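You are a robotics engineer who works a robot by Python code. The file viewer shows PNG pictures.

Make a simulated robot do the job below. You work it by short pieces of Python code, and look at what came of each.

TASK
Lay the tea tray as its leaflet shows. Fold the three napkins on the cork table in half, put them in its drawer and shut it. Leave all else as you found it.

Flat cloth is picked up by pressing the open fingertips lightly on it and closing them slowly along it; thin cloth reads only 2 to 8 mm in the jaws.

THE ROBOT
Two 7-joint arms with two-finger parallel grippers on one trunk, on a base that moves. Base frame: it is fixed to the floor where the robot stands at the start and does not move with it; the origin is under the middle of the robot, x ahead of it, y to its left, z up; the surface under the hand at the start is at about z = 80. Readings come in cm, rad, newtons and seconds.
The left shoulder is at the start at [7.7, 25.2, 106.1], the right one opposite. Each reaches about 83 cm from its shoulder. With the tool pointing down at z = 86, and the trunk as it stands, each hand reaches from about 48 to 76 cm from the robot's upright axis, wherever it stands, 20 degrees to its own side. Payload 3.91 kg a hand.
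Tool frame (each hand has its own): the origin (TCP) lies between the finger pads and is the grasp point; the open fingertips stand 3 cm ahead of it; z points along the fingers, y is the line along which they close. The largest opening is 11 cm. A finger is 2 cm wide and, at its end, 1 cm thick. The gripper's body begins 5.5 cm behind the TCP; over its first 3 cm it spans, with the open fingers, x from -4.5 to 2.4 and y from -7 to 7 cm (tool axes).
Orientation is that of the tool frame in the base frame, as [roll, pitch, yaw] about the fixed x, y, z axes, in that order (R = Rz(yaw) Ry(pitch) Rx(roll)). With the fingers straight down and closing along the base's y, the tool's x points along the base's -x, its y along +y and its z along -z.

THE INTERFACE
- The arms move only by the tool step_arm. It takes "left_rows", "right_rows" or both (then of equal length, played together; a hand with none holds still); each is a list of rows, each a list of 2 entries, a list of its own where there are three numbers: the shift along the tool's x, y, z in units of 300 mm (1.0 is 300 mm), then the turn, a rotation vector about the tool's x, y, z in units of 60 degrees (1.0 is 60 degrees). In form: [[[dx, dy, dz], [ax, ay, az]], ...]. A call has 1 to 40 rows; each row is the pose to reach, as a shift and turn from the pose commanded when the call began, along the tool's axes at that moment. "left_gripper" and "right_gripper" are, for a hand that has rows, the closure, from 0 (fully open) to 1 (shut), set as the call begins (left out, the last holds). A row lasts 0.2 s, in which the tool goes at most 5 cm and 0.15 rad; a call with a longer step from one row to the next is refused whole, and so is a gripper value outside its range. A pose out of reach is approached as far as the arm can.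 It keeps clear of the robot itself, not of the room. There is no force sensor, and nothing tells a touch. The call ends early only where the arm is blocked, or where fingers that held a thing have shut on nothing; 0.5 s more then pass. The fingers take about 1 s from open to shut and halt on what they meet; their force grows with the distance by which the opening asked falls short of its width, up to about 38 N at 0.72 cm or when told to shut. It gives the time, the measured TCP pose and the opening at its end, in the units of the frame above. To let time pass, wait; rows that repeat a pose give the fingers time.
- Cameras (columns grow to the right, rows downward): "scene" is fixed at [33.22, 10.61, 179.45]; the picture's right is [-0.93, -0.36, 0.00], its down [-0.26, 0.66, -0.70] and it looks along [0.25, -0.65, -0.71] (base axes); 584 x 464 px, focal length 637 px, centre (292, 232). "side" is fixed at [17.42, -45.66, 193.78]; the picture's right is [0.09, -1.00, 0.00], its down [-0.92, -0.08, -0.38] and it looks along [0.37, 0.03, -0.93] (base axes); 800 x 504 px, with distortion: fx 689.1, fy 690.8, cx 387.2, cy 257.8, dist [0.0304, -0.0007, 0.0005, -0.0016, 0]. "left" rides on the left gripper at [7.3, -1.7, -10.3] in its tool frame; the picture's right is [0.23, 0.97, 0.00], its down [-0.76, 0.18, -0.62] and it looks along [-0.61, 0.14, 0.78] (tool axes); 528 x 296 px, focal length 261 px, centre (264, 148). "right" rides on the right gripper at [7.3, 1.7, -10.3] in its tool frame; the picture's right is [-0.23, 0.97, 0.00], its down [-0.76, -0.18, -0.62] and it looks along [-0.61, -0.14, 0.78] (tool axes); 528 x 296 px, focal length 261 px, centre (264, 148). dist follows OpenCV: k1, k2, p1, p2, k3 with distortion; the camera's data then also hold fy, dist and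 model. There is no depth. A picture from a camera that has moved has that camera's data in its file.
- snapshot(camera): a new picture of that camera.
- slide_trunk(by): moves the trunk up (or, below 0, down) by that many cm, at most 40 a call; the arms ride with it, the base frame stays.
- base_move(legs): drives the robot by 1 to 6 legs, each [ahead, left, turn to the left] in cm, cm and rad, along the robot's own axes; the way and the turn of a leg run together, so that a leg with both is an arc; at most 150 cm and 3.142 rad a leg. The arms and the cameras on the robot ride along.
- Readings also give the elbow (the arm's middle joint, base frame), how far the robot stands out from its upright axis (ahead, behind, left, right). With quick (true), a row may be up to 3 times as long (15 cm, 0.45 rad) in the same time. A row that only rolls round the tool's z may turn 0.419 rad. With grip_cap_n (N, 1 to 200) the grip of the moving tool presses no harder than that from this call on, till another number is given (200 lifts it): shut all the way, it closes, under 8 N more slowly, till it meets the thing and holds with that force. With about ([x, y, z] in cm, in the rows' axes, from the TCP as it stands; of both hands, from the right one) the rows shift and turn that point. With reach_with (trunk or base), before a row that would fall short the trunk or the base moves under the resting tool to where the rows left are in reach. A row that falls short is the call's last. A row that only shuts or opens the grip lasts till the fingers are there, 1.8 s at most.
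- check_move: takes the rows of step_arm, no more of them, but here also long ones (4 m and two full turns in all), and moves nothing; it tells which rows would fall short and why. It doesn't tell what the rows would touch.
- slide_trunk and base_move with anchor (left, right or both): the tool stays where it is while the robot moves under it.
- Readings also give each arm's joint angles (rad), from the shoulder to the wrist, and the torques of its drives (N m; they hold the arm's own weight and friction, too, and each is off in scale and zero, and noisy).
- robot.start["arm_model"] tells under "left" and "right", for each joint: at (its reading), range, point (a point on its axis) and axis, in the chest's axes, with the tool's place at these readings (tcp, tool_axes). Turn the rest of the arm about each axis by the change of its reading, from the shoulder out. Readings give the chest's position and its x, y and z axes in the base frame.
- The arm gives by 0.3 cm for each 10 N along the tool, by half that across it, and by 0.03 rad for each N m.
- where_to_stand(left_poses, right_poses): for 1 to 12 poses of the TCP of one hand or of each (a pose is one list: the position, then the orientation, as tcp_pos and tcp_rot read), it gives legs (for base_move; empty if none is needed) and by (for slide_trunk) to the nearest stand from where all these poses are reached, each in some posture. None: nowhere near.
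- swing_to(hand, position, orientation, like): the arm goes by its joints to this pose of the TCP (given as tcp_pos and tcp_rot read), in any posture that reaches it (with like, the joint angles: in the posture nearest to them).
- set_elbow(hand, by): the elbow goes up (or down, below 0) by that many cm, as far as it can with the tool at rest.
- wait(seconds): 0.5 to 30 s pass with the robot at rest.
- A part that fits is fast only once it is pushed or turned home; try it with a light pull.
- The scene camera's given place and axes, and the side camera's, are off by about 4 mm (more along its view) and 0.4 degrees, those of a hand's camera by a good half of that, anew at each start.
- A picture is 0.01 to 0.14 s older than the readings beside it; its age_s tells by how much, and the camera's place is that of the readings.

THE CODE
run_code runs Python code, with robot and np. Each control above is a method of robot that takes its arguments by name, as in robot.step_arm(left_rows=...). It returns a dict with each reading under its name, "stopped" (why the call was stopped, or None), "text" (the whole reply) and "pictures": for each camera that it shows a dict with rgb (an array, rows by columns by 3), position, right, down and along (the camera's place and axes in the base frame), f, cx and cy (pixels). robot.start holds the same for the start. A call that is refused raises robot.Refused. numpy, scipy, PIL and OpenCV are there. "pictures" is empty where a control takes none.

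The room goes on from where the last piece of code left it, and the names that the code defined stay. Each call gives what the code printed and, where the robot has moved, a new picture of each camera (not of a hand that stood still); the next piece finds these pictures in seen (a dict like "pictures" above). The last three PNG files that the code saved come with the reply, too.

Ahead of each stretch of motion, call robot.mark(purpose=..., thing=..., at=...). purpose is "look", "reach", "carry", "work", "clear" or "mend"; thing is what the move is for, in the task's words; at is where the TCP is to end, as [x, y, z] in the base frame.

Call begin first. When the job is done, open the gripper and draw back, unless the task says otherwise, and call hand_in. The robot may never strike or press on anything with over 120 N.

Request:
begin()

```text
The code runs in /workdir/runs/start0.
time: 0.0
left_tcp_pos: [43.25, -6.11, 102.14]
left_tcp_rot: [-3.14, 0.004, -3.136]
left_finger_gap: 10.99
left_joint angles: [2.449, 0.059, -1.473, 1.566, 1.881, -1.682, 1.545]
left_joint torques: [12.39, 1.7, 6.68, -4.16, -0.07, -0.17, 0.18]
left_elbow: [39.4, 24.2, 116.8]
right_tcp_pos: [33.01, -50.31, 96.33]
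right_tcp_rot: [-3.138, -0.004, -3.14]
right_finger_gap: 10.99
right_joint angles: [-0.918, 1.393, 1.796, 2.112, 1.721, -1.85, 0.38]
right_joint torques: [4.34, 1.45, 7.66, -0.9, 0.01, -0.08, -0.01]
right_elbow: [4.71, -58.51, 106.5]
trunk travel left (down, up): [-32.4, 19.0]
robot x, y, heading: [0.06, -0.18, 0.001]
stands out: [48.0, 31.0, 32.0, 65.0]
chest position: [6.02, 0.01, 107.21]
chest axes: [[0.8453, 0.0, -0.5343], [0.0, 1.0, 0.0], [0.5343, 0.0, 0.8453]]
at 0 s; pictures: scene, right, left, side
```

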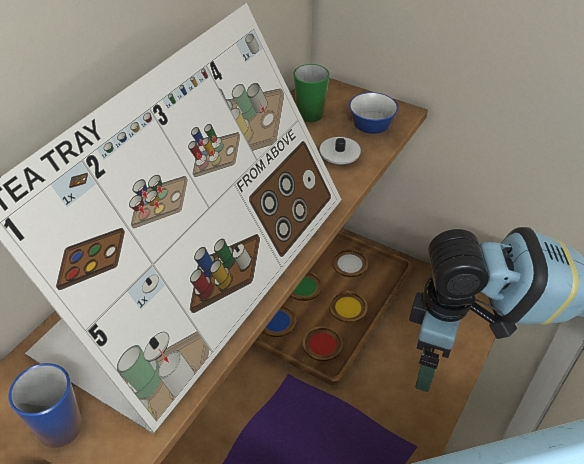

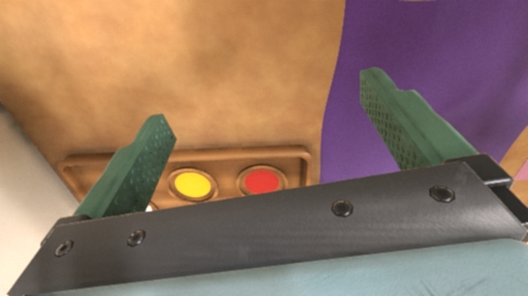

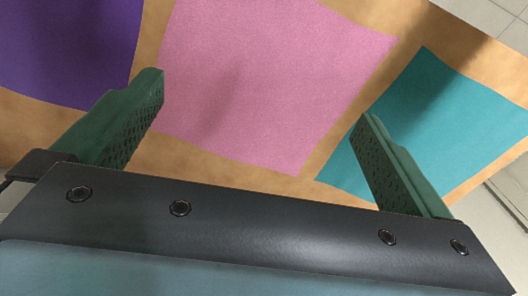

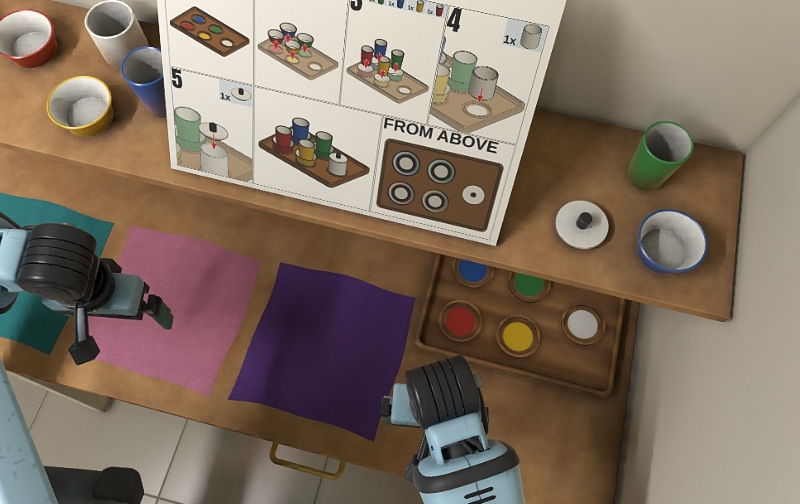

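```python
import numpy as np, cv2, json
from PIL import Image
S=robot.start
print(S.keys())
for k,v in S.items():
    if k not in('pictures','text'): print(k,v)
for c,p in S['pictures'].items():
    print(c,{k:(v if k!='rgb' else v.shape) for k,v in p.items()})
def up(img,box=None,s=3,name='a.png'):
    if box is not None:
        x0,y0,x1,y1=box; img=img[y0:y1,x0:x1]
    im=cv2.resize(img,None,fx=s,fy=s,interpolation=cv2.INTER_CUBIC)
    Image.fromarray(im).save(name)
P=S['pictures']
up(P['scene']['rgb'],None,2.5,'a.png')
up(P['side']['rgb'],None,2,'b.png')
up(P['side']['rgb'],(150,0,580,260),4,'c.png')
```

```text
dict_keys(['stopped', 'text', 'time', 'left_tcp_pos', 'left_tcp_rot', 'left_finger_gap', 'left_joint angles', 'left_joint torques', 'left_elbow', 'right_tcp_pos', 'right_tcp_rot', 'right_finger_gap', 'right_joint angles', 'right_joint torques', 'right_elbow', 'trunk travel left (down, up)', 'robot x, y, heading', 'stands out', 'chest position', 'chest axes', 'pictures', 'arm_model'])
stopped None
time 0.0
left_tcp_pos [43.25, -6.11, 102.14]
left_tcp_rot [-3.14, 0.004, -3.136]
left_finger_gap 10.99
left_joint angles [2.449, 0.059, -1.473, 1.566, 1.881, -1.682, 1.545]
left_joint torques [12.39, 1.7, 6.68, -4.16, -0.07, -0.17, 0.18]
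left_elbow [39.4, 24.2, 116.8]
right_tcp_pos [33.01, -50.31, 96.33]
right_tcp_rot [-3.138, -0.004, -3.14]
right_finger_gap 10.99
right_joint angles [-0.918, 1.393, 1.796, 2.112, 1.721, -1.85, 0.38]
right_joint torques [4.34, 1.45, 7.66, -0.9, 0.01, -0.08, -0.01]
right_elbow [4.71, -58.51, 106.5]
trunk travel left (down, up) [-32.4, 19.0]
robot x, y, heading [0.06, -0.18, 0.001]
stands out [48.0, 31.0, 32.0, 65.0]
chest position [6.02, 0.01, 107.21]
chest axes [[0.8453, 0.0, -0.5343], [0.0, 1.0, 0.0], [0.5343, 0.0, 0.8453]]
arm_model {'left': {'at': [2.44905, 0.05969, -1.47306, 1.56608, 1.88216, -1.6825, 1.54497], 'range': [[-1.15192, 2.96706], [-0.40143, 2.56563], [-2.56563, 2.56563], [0.03491, 2.51327], [-2.86234, 2.86234], [-2.00713, 2.00713], [-3.00197, 3.00197]], 'point': [[2.0, 18.2, 0.0], [2.0, 25.2, 0.0], [8.36, 25.8, 7.67], [23.1, 24.21, 25.89], [24.68, 14.64, 29.29], [23.96, -6.11, 31.63], [26.92, -6.12, 26.99]], 'axis': [[0.0, -1.0, 0.0], [-0.7696, 0.0, 0.6385], [-0.6374, -0.0597, -0.7682], [0.7696, -0.0975, -0.631], [0.0342, 0.9932, -0.1117], [-0.8427, -0.0314, -0.5375], [-0.5378, 0.0012, 0.8431]], 'slides': [False, False, False, False, False, False, False], 'tcp': [34.18, -6.13, 15.61], 'tool_axes': [[-0.8431, -0.0056, -0.5378], [-0.0041, 1.0, -0.004], [0.5378, -0.0012, -0.8431]]}, 'right': {'at': [-0.91735, 1.39312, 1.79612, 2.11185, 1.72089, -1.85092, 0.38013], 'range': [[-1.15192, 2.96706], [-0.40143, 2.56563], [-2.56563, 2.56563], [0.03491, 2.51327], [-2.86234, 2.86234], [-2.00713, 2.00713], [-3.00197, 3.00197]], 'point': [[2.0, -18.2, 0.0], [2.0, -25.2, 0.0], [0.6, -35.03, -1.07], [-0.79, -58.47, -1.29], [5.8, -57.74, 6.56], [18.51, -50.23, 21.34], [21.44, -50.25, 16.68]], 'axis': [[0.0, -1.0, 0.0], [-0.608, 0.0, 0.7939], [-0.1403, -0.9843, -0.1074], [-0.7672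, 0.0395, 0.6401], [0.6087, 0.3592, 0.7074], [0.3145, -0.9278, 0.2005], [0.5317, -0.0028, -0.8469]], 'slides': [False, False, False, False, False, False, False], 'tcp': [28.62, -50.29, 5.25], 'tool_axes': [[-0.8469, -0.002, -0.5317], [-0.0002, 1.0, -0.0035], [0.5317, -0.0028, -0.8469]]}}
scene {'position': array([ 33.22,  10.61, 179.45]), 'right': array([-0.9323, -0.3617,  0.    ]), 'down': array([-0.2579,  0.6647, -0.7012]), 'along': array([ 0.2536, -0.6537, -0.7129]), 'f': 637.4, 'cx': 292.0, 'cy': 232.0, 'age_s': 0.038, 'rgb': (464, 584, 3)}
right {'position': array([ 25.67, -48.53, 106.7 ]), 'right': array([ 0.2241,  0.9745, -0.0043]), 'down': array([ 0.7638, -0.1729,  0.6219]), 'along': array([ 0.6053, -0.1428, -0.7831]), 'f': 261.0, 'cx': 264.0, 'cy': 148.0, 'age_s': 0.025, 'rgb': (296, 528, 3)}
left {'position': array([ 35.96,  -7.81, 112.28]), 'right': array([-0.2338,  0.9723, -0.0031]), 'down': array([0.7575, 0.1841, 0.6262]), 'along': array([ 0.6095,  0.144 , -0.7796]), 'f': 261.0, 'cx': 264.0, 'cy': 148.0, 'age_s': 0.023, 'rgb': (296, 528, 3)}
side {'position': array([ 17.42, -45.66, 193.78]), 'right': array([ 0.0887, -0.9961,  0.    ]), 'down': array([-0.9229, -0.0822, -0.3762]), 'along': array([ 0.3747,  0.0334, -0.9266]), 'f': 689.1, 'cx': 387.2, 'cy': 257.8, 'fy': 690.8, 'dist': array([ 0.0304, -0.0007,  0.0005, -0.0016,  0.    ]), 'model': 'radial', 'age_s': 0.015, 'rgb': (504, 800, 3)}
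at 0 s; pictures: a.png, b.png, c.png
```

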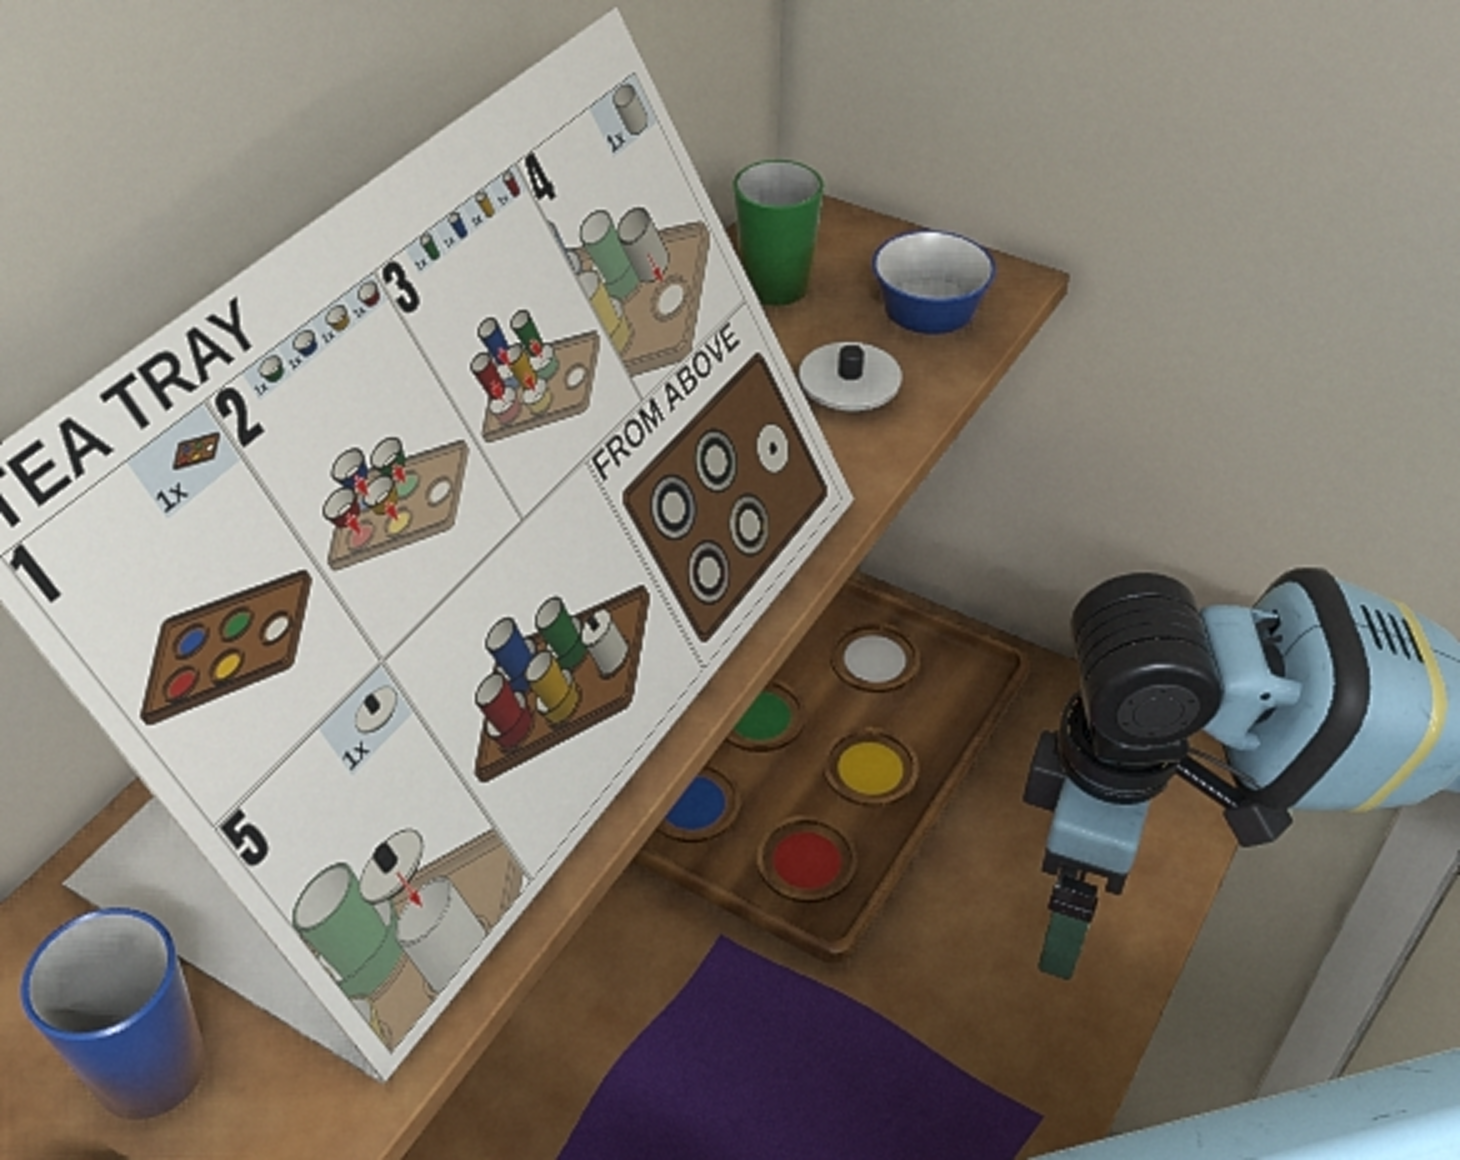

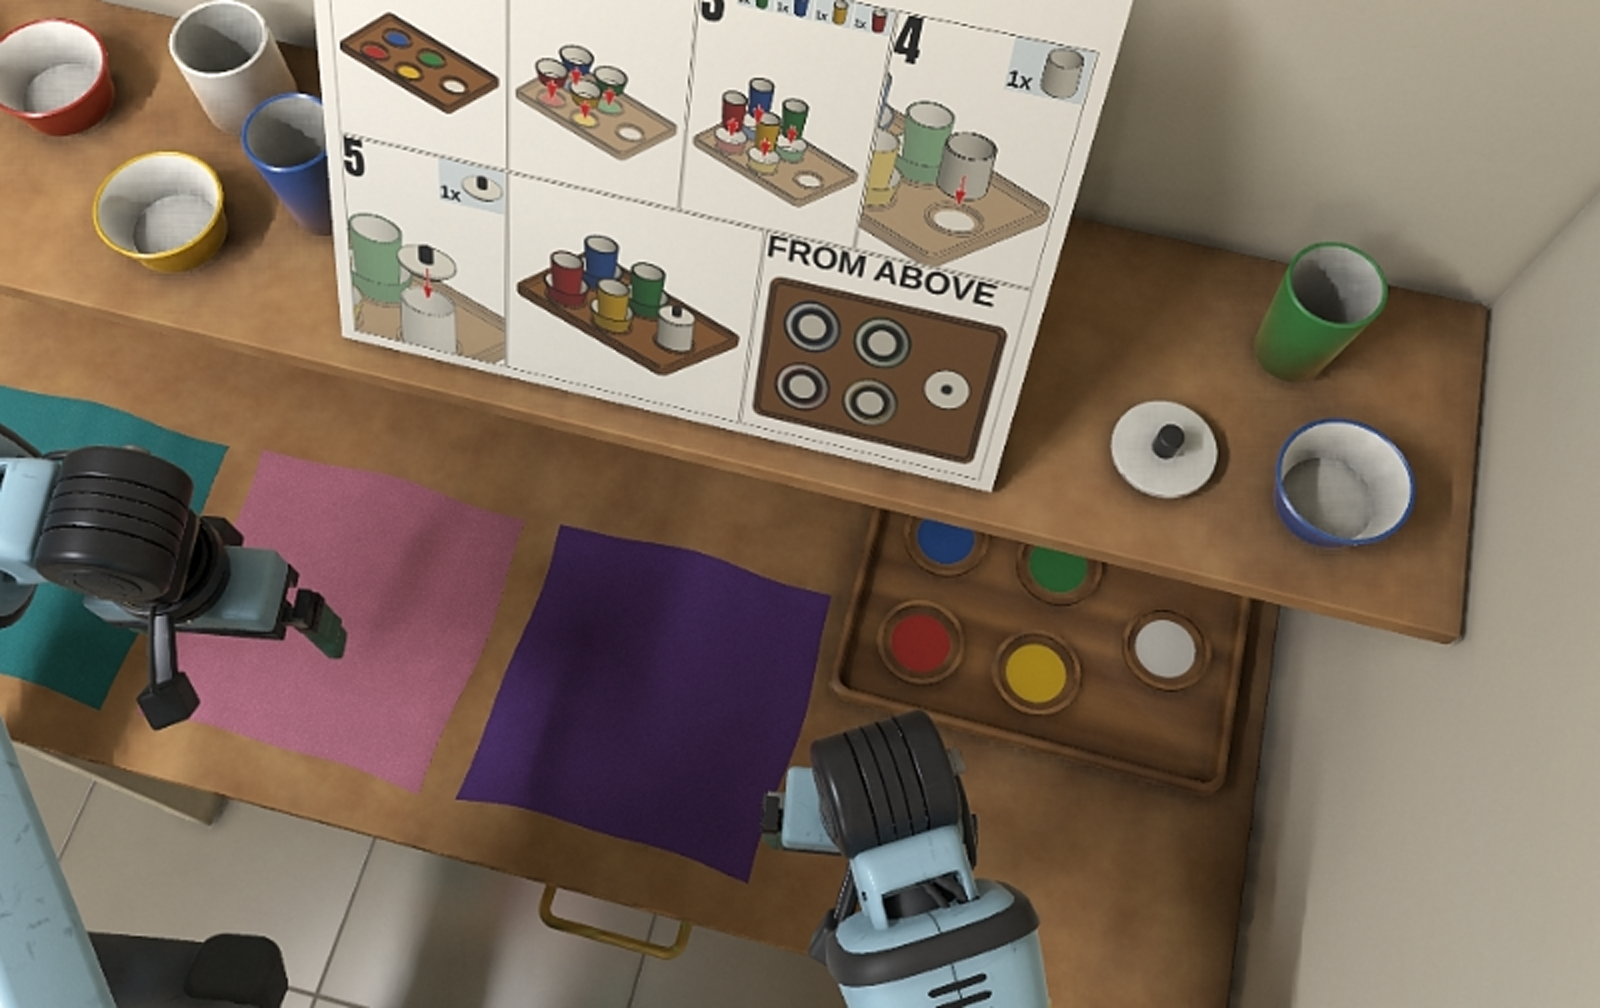

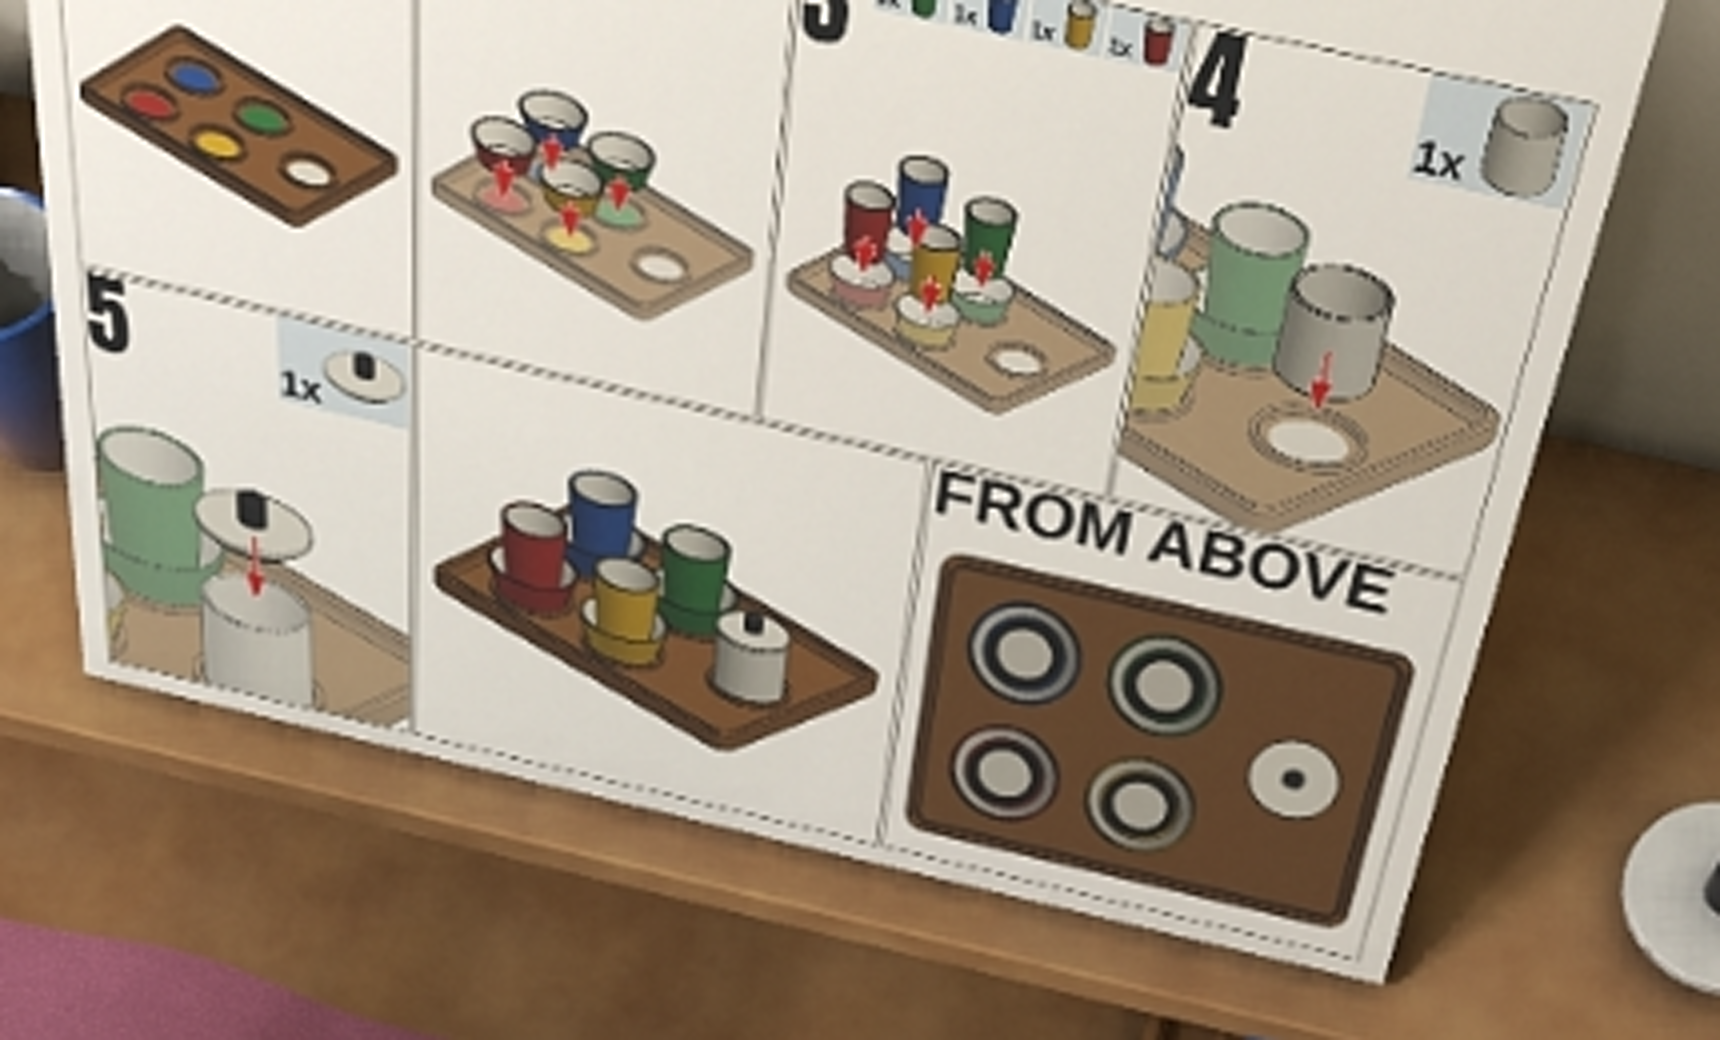

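```python
from scipy.spatial.transform import Rotation as Rot
np.set_printoptions(precision=2,suppress=True,linewidth=160)
def ray(p,u,v):
    fx=p['f'];fy=p.get('fy',fx)
    if 'dist' in p:
        K=np.array([[fx,0,p['cx']],[0,fy,p['cy']],[0,0,1]])
        x,y=cv2.undistortPoints(np.array([[[u,v]]],float),K,np.array(p['dist'],float))[0,0]
    else: x=(u-p['cx'])/fx;y=(v-p['cy'])/fy
    d=np.array(p['along'])+x*np.array(p['right'])+y*np.array(p['down'])
    return np.array(p['position'],float),d/np.linalg.norm(d)
def onz(p,u,v,z):
    o,d=ray(p,u,v);return o+d*(z-o[2])/d[2]
def proj(p,X):
    X=np.atleast_2d(X).astype(float)-p['position']
    x=X@p['right'];y=X@p['down'];z=X@p['along'];x=x/z;y=y/z
    if 'dist' in p:
        k1,k2,p1,p2,k3=p['dist'];r2=x*x+y*y;s=1+k1*r2+k2*r2**2+k3*r2**3
        x,y=x*s+2*p1*x*y+p2*(r2+2*x*x),y*s+p1*(r2+2*y*y)+2*p2*x*y
    return np.stack([x*p['f']+p['cx'],y*p.get('fy',p['f'])+p['cy']],1)
def tri(*obs):
    A=np.zeros((3,3));b=np.zeros(3);rs=[]
    for p,u,v in obs:
        o,d=ray(p,u,v);M=np.eye(3)-np.outer(d,d);A+=M;b+=M@o;rs.append((o,M))
    X=np.linalg.solve(A,b)
    return X,[round(float(np.linalg.norm(M@(X-o))),2) for o,M in rs]
sc,sd=P['scene'],P['side']
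pairs={'red spot':((807/2.5,861/2.5),(921/2,643/2)),'yellow spot':((870/2.5,768/2.5),(1036/2,672/2)),'white spot':((875/2.5,659/2.5),(1165/2,648/2)),
'green spot':((762/2.5,716/2.5),(1058/2,567/2)),'blue spot':((694/2.5,803/2.5),(946/2,539/2)),
'purple far right':((721/2.5,936/2.5),(830/2,596/2)),'purple near right':((1043/2.5,1116/2.5),(749/2,882/2)),
'shelf front right':((1069/2.5,275/2.5),(1462/2,636/2)),'leaflet BR':((853/2.5,498/2.5),(994/2,490/2)),'leaflet BL':((386/2.5,1079/2.5),(343/2,336/2)),
'green cup top':((778/2.5,182/2.5),(1337/2,286/2)),'blue bowl top':((934/2.5,265/2.5),(1345/2,482/2)),'lid knob top':((851/2.5,351/2.5),(1171/2,436/2)),'lid':((851/2.5,374/2.5),(1165/2,449/2)),
'blue cup top':((99/2.5,972/2.5),(294/2,134/2))}
for k,(a,b) in pairs.items(): print(k,*tri((sc,*a),(sd,*b)))
up(P['left']['rgb'],None,2.5,'a.png');up(P['right']['rgb'],None,2.5,'b.png')
up(P['scene']['rgb'],(60,20,300,240),6,'c.png')
```

```text
red spot [ 52.64 -55.1   80.27] [0.09, 0.09]
yellow spot [ 50.88 -64.9   80.54] [0.1, 0.1]
white spot [ 53.91 -75.74  80.73] [0.1, 0.1]
green spot [ 60.48 -66.63  80.7 ] [0.06, 0.06]
blue spot [ 62.36 -56.83  80.46] [0.02, 0.02]
purple far right [ 56.33 -47.04  79.87] [0.07, 0.07]
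purple near right [ 31.65 -42.29  79.38] [0.15, 0.15]
shelf front right [ 44.81 -83.6  115.95] [0.11, 0.11]
leaflet BR [ 51.45 -56.05 116.47] [0.09, 0.09]
leaflet BL [ 58.64 -14.34 116.17] [0.03, 0.03]
green cup top [ 62.84 -74.48 124.3 ] [0.1, 0.1]
blue bowl top [ 52.51 -76.05 119.58] [0.01, 0.01]
lid knob top [ 54.95 -66.2  118.9 ] [0.02, 0.02]
lid [ 54.91 -66.31 117.06] [0.02, 0.02]
blue cup top [ 68.61 -11.37 123.31] [0.06, 0.06]
at 0 s; pictures: a.png, b.png, c.png
```

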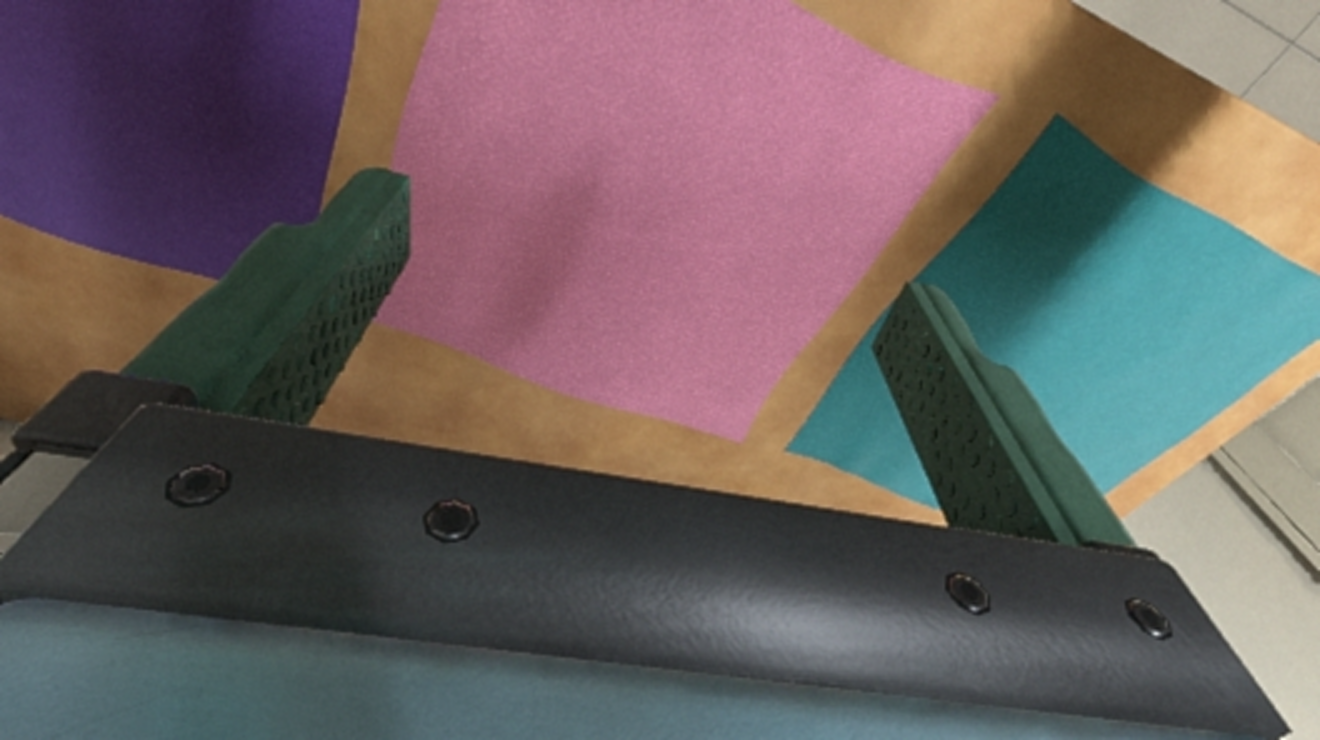

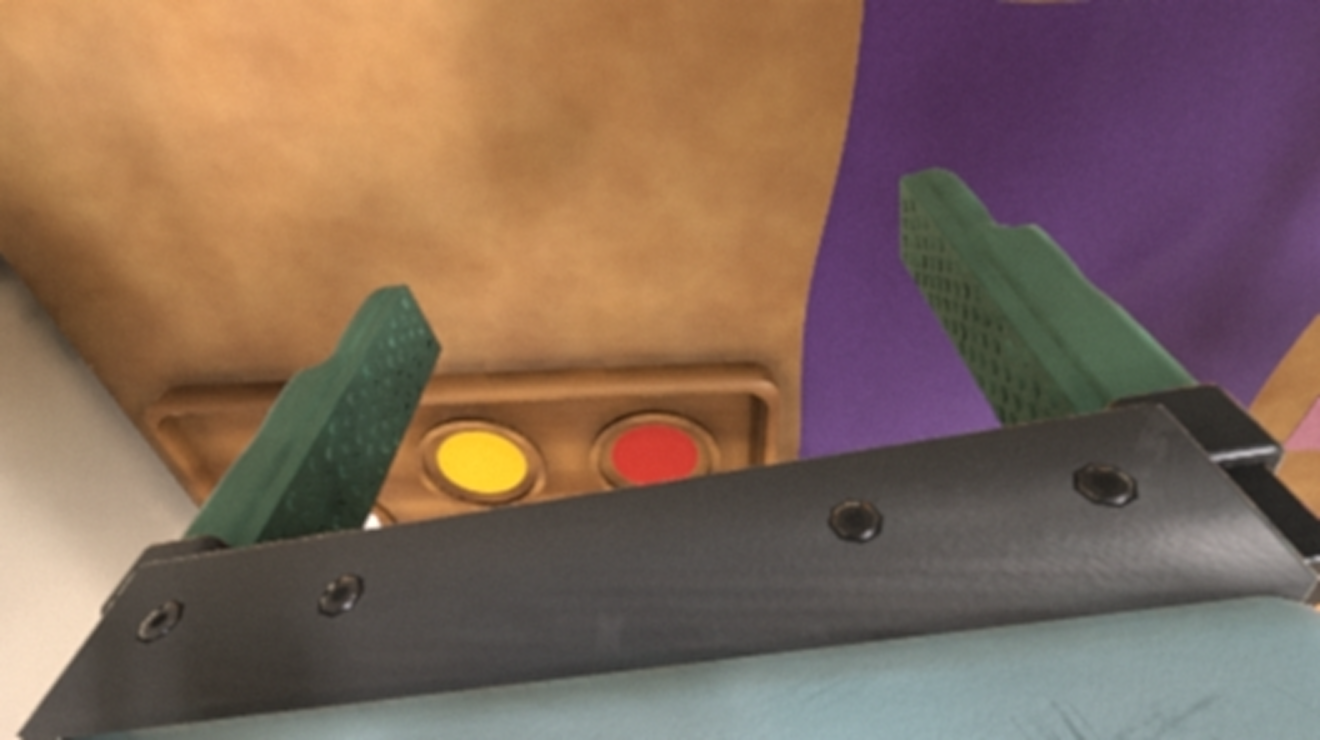

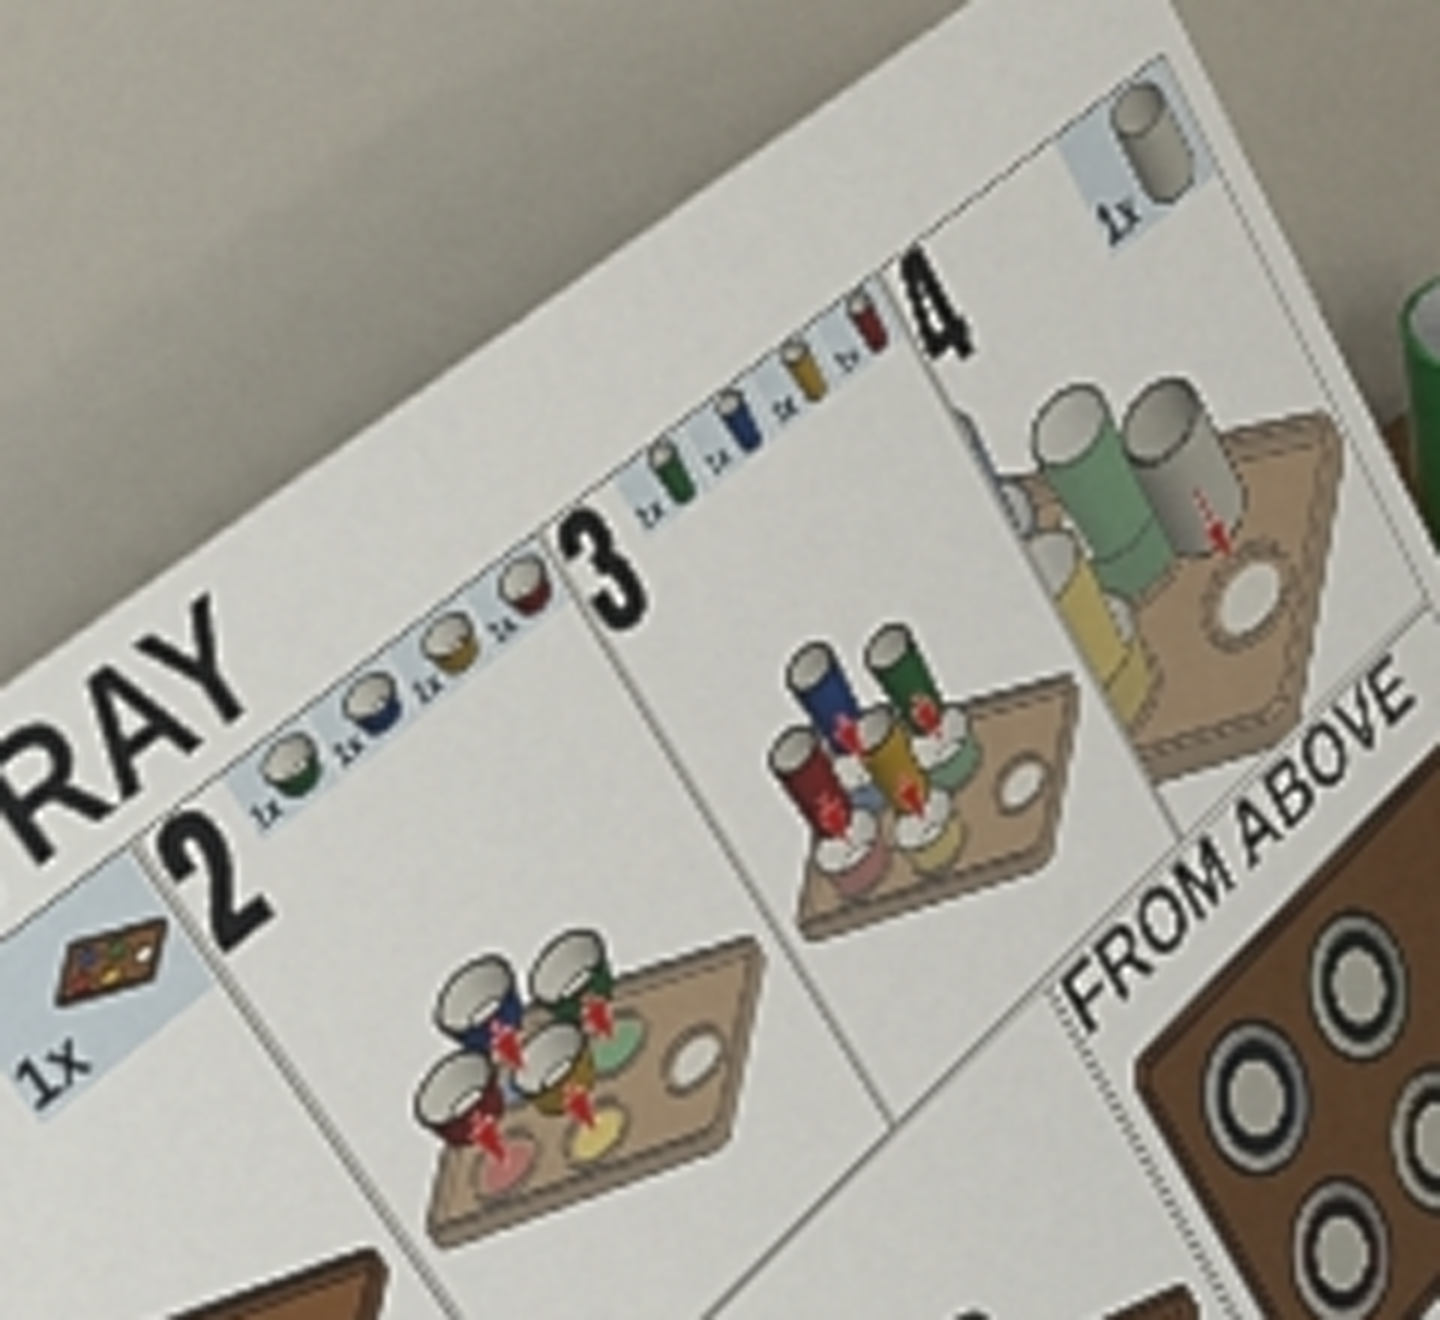

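```python
L0,R0=P['left'],P['right']
print('table front', [onz(sd,u/2,v/2,79.8) for u,v in [(20,748),(400,843),(810,950)]])
print('table right', [onz(sd,u/2,v/2,79.8) for u,v in [(1280,610),(1232,1000)]])
print('shelf front', [onz(sd,u/2,v/2,116) for u,v in [(0,286),(700,450),(1462,636)]])
print('shelf back', [onz(sd,u/2,v/2,116) for u,v in [(1490,306),(1085,222),(100,5)]])
print('table left (L)', [onz(L0,u/2.5,v/2.5,79.8) for u,v in [(1318,378),(1130,515)]])
print('table front (L)', [onz(L0,u/2.5,v/2.5,79.8) for u,v in [(1075,2),(1318,145)]])
print('teal (L)', [onz(L0,u/2.5,v/2.5,79.8) for u,v in [(1057,113),(786,450)]])
print('teal (sd)', [onz(sd,u/2,v/2,79.8) for u,v in [(99,710),(229,446)]])
print('pink (L)', [onz(L0,u/2.5,v/2.5,79.8) for u,v in [(998,96),(742,442)]])
print('pink (sd)', [onz(sd,u/2,v/2,79.8) for u,v in [(263,451),(524,521),(419,793)]])
print('purple (sd)', [onz(sd,u/2,v/2,79.8) for u,v in [(560,525),(830,596),(749,882),(457,798)]])
print('red bowl',onz(sd,52/2,68/2,119.6),'yellow bowl',onz(sd,159/2,203/2,119.6),'pot',onz(sd,218/2,37/2,123))
def topview(p,z,xr=(10,100),yr=(-100,60),s=8):
    xs=np.arange(xr[1],xr[0],-1/s);ys=np.arange(yr[1],yr[0],-1/s)
    X,Y=np.meshgrid(xs,ys,indexing='ij')
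    uv=proj(p,np.stack([X.ravel(),Y.ravel(),np.full(X.size,z)],1)).astype(np.float32)
    im=cv2.remap(p['rgb'],uv[:,0].reshape(X.shape),uv[:,1].reshape(X.shape),cv2.INTER_CUBIC).copy()
    for x in range(int(np.ceil(xr[0]/10))*10,int(xr[1])+1,10):
        r=int((xr[1]-x)*s);cv2.line(im,(0,r),(im.shape[1],r),(255,255,0),1);cv2.putText(im,str(x),(2,r-2),0,0.5,(255,255,255),1)
    for y in range(int(np.ceil(yr[0]/10))*10,int(yr[1])+1,10):
        c=int((yr[1]-y)*s);cv2.line(im,(c,0),(c,im.shape[0]),(255,255,0),1);cv2.putText(im,str(y),(c+2,14),0,0.5,(255,255,255),1)
    return im
Image.fromarray(topview(sd,79.8)).save('a.png');Image.fromarray(topview(sd,116)).save('b.png');Image.fromarray(topview(L0,79.8)).save('c.png')
```

```text
table front [array([37.4 , 18.67, 79.8 ]), array([ 32.37, -13.88,  79.8 ]), array([ 27.  , -47.64,  79.8 ])]
table right [array([ 58.64, -85.96,  79.8 ]), array([ 26.32, -80.61,  79.8 ])]
shelf front [array([ 60.35,   8.27, 116.  ]), array([ 52.83, -37.87, 116.  ]), array([ 44.9 , -83.61, 116.  ])]
shelf back [array([ 67.46, -87.53, 116.  ]), array([ 71.65, -61.58, 116.  ]), array([ 83.35,   7.99, 116.  ])]
table left (L) [array([52.01, 39.41, 79.8 ]), array([66.76, 36.93, 79.8 ])]
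table front (L) [array([36.92, 11.04, 79.8 ]), array([39.62, 26.7 , 79.8 ])]
teal (L) [array([41.3 , 13.14, 79.8 ]), array([66.31,  8.55, 79.8 ])]
teal (sd) [array([41.07, 13.15, 79.8 ]), array([65.9 ,  8.22, 79.8 ])]
pink (L) [array([41.26,  9.93, 79.8 ]), array([66.28,  5.28, 79.8 ])]
pink (sd) [array([65.69,  5.08, 79.8 ]), array([ 61.02, -19.41,  79.8 ]), array([ 36.47, -14.65,  79.8 ])]
purple (sd) [array([ 60.93, -22.65,  79.8 ]), array([ 56.42, -47.05,  79.8 ]), array([ 31.74, -42.34,  79.8 ]), array([ 36.33, -17.82,  79.8 ])]
red bowl [ 74.87   7.23 119.6 ] yellow bowl [ 65.21  -2.28 119.6 ] pot [ 75.66  -4.86 123.  ]
at 0 s; pictures: a.png, b.png, c.png
```

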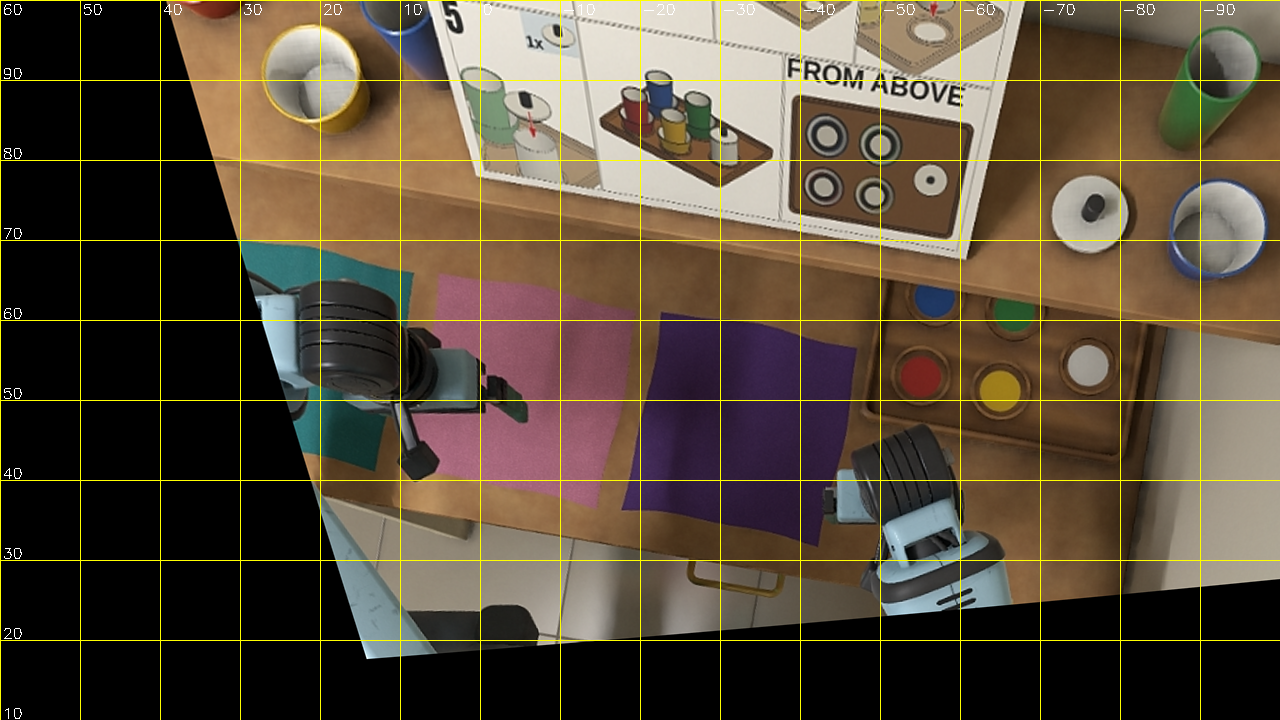

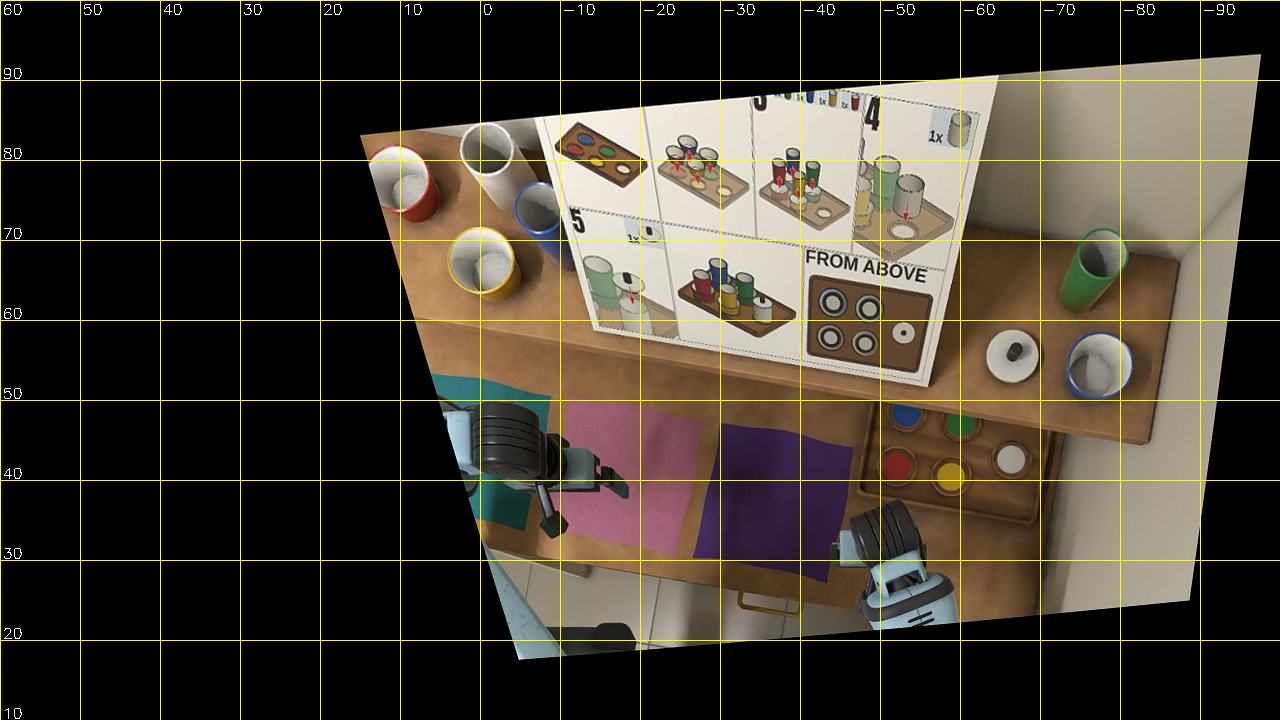

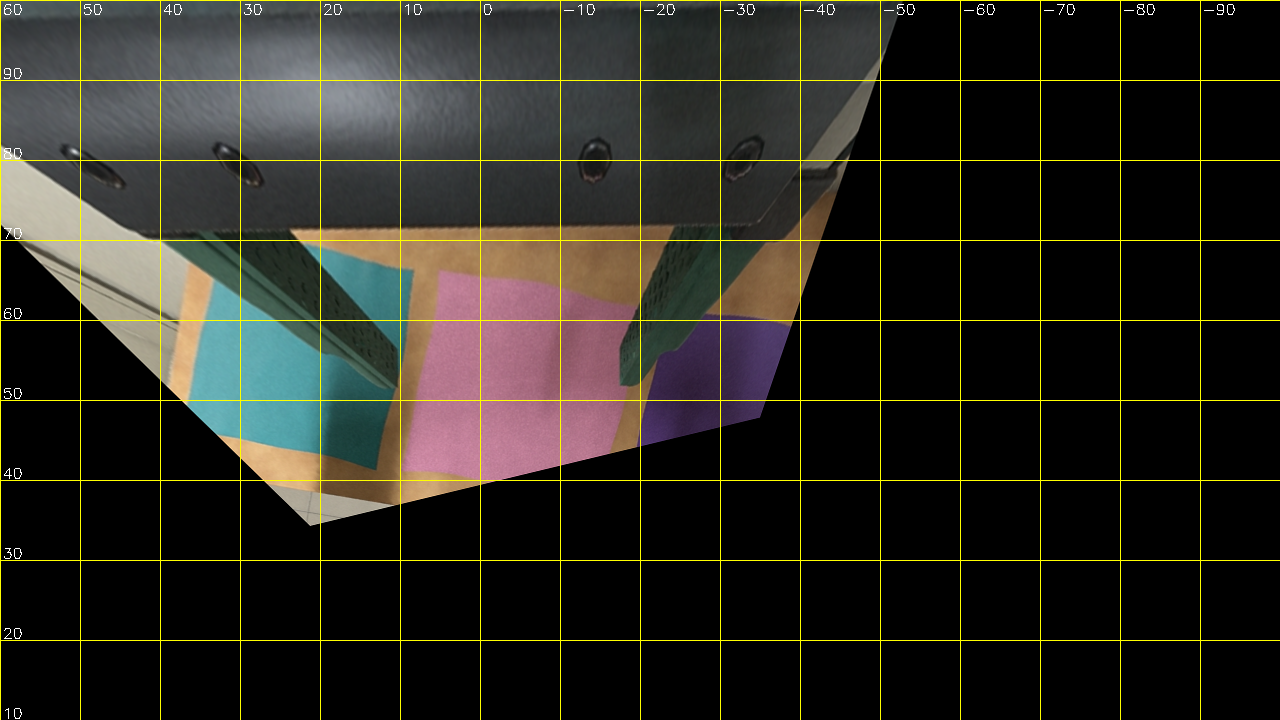

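```python
A=np.radians(9.4)
RT=np.array([[np.cos(A),np.sin(A),0],[-np.sin(A),np.cos(A),0],[0,0,1]])  # columns: u,v,z in base
def W(p): return RT@np.array(p,float)
def T(p): return RT.T@np.array(p,float)
AM=S['arm_model']
def fk(h,q):
    m=AM[h];Rm=np.eye(3);t=np.zeros(3);pts=[];axs=[]
    for i in range(7):
        p=np.array(m['point'][i]);a=np.array(m['axis'][i]);a=a/np.linalg.norm(a)
        pts.append(Rm@p+t);axs.append(Rm@a)
        Ri=Rot.from_rotvec(a*(q[i]-m['at'][i])).as_matrix()
        t=t+Rm@(p-Ri@p);Rm=Rm@Ri
    return Rm@np.array(m['tcp'])+t, Rm@np.array(m['tool_axes']).T, np.array(pts),np.array(axs)
for h in('left','right'):
    p,Rm,pts,axs=fk(h,np.zeros(7));print(h,p,'\n',Rm,'\n',pts,'\n',axs)
def plane(p,a,b):
    o,d1=ray(p,*a);_,d2=ray(p,*b);n=np.cross(d1,d2);return n/np.linalg.norm(n),o
n,o=plane(sc,(412,464),(584,420))
for uv in[(0,358),(57,504)]:
    o2,d=ray(sd,*uv);print(o2+d*((o-o2)@n)/(d@n))
def toolR(yaw,tilt,flip=False):
    # yaw (deg) of approach heading in the table frame; tilt (deg) from straight down toward that heading
    R0=np.array([[-1,0,0],[0,1,0],[0,0,-1.]])
    Rm=RT@Rot.from_euler('z',yaw,degrees=True).as_matrix()@Rot.from_euler('y',-tilt,degrees=True).as_matrix()@R0
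    if flip: Rm=Rm@np.diag([-1,-1,1.])
    return Rm
def rpy(Rm): return Rot.from_matrix(Rm).as_euler('xyz').tolist()
def Rof(r): return Rot.from_euler('xyz',r).as_matrix()
cur=dict(S)
def row(p0,R0,p,Rm): return [(R0.T@(np.array(p)-p0)/30).tolist(),(Rot.from_matrix(R0.T@Rm).as_rotvec()/np.radians(60)).tolist()]
p0=np.array(cur['right_tcp_pos']);R0=Rof(cur['right_tcp_rot'])
r=robot.check_move(right_rows=[row(p0,R0,W([45,-55,120]),toolR(-10,30)),row(p0,R0,W([64,-66,128]),toolR(-20,45)),row(p0,R0,W([64,-66,120]),toolR(-20,45))])
print(r)
r=robot.where_to_stand(right_poses=[list(W([72,35,120]))+rpy(toolR(45,45)),list(W([70.5,-56,84]))+rpy(toolR(-45,45))])
print(r)
up(sd['rgb'],(0,300,400,504),4,'a.png');up(sc['rgb'],(380,200,584,464),4,'b.png')
```

```text
left [  2.01  25.2  -83.01] 
 [[-1. -0.  0.]
 [-0.  1. -0.]
 [-0.  0. -1.]] 
 [[  2.    18.2    0.  ]
 [  2.    25.2    0.  ]
 [  2.    25.2   -9.98]
 [  5.    25.2  -33.28]
 [  2.    25.2  -43.11]
 [  2.01  25.2  -64.  ]
 [  2.01  25.2  -69.51]] 
 [[ 0. -1.  0.]
 [ 1.  0. -0.]
 [ 0. -0.  1.]
 [ 0. -1. -0.]
 [ 0. -0.  1.]
 [ 0. -1.  0.]
 [-0.  0.  1.]]
right [  2.01 -25.21 -83.  ] 
 [[-1.  0. -0.]
 [ 0.  1. -0.]
 [ 0. -0. -1.]] 
 [[  2.   -18.2    0.  ]
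 [  2.   -25.2    0.  ]
 [  2.   -25.2   -9.99]
 [  5.   -25.2  -33.28]
 [  2.   -25.2  -43.1 ]
 [  2.   -25.2  -63.99]
 [  2.   -25.2  -69.5 ]] 
 [[ 0. -1.  0.]
 [-1.  0. -0.]
 [ 0. -0. -1.]
 [-0. -1.  0.]
 [-0. -0. -1.]
 [-0. -1.  0.]
 [-0. -0. -1.]]
[ 28.44 -12.92 137.88]
[ 17.84 -20.53 137.8 ]
{'stopped': None, 'text': 'right hand would fall short: row 1, 2 (row 1: joint 1, 3, 6 at its end (1 is at the shoulder); short by 6.6 cm and 0.14 rad; another posture of the arm reaches the last pose; with reach_with the robot looks for a place from which the rows are in reach)', 'right hand would fall short': 'row 1, 2 (row 1: joint 1, 3, 6 at its end (1 is at the shoulder); short by 6.6 cm and 0.14 rad; another posture of the arm reaches the last pose; with reach_with the robot looks for a place from which the rows are in reach)', 'pictures': {}}
{'stopped': None, 'text': 'legs: [[15.0, 7.5, 0.0], [0.0, 0.0, 0.262]]\nby: 10.0', 'legs': [[15.0, 7.5, 0.0], [0.0, 0.0, 0.262]], 'by': 10.0, 'pictures': {}}
at 0 s; pictures: scene, side, a.png, b.png
```

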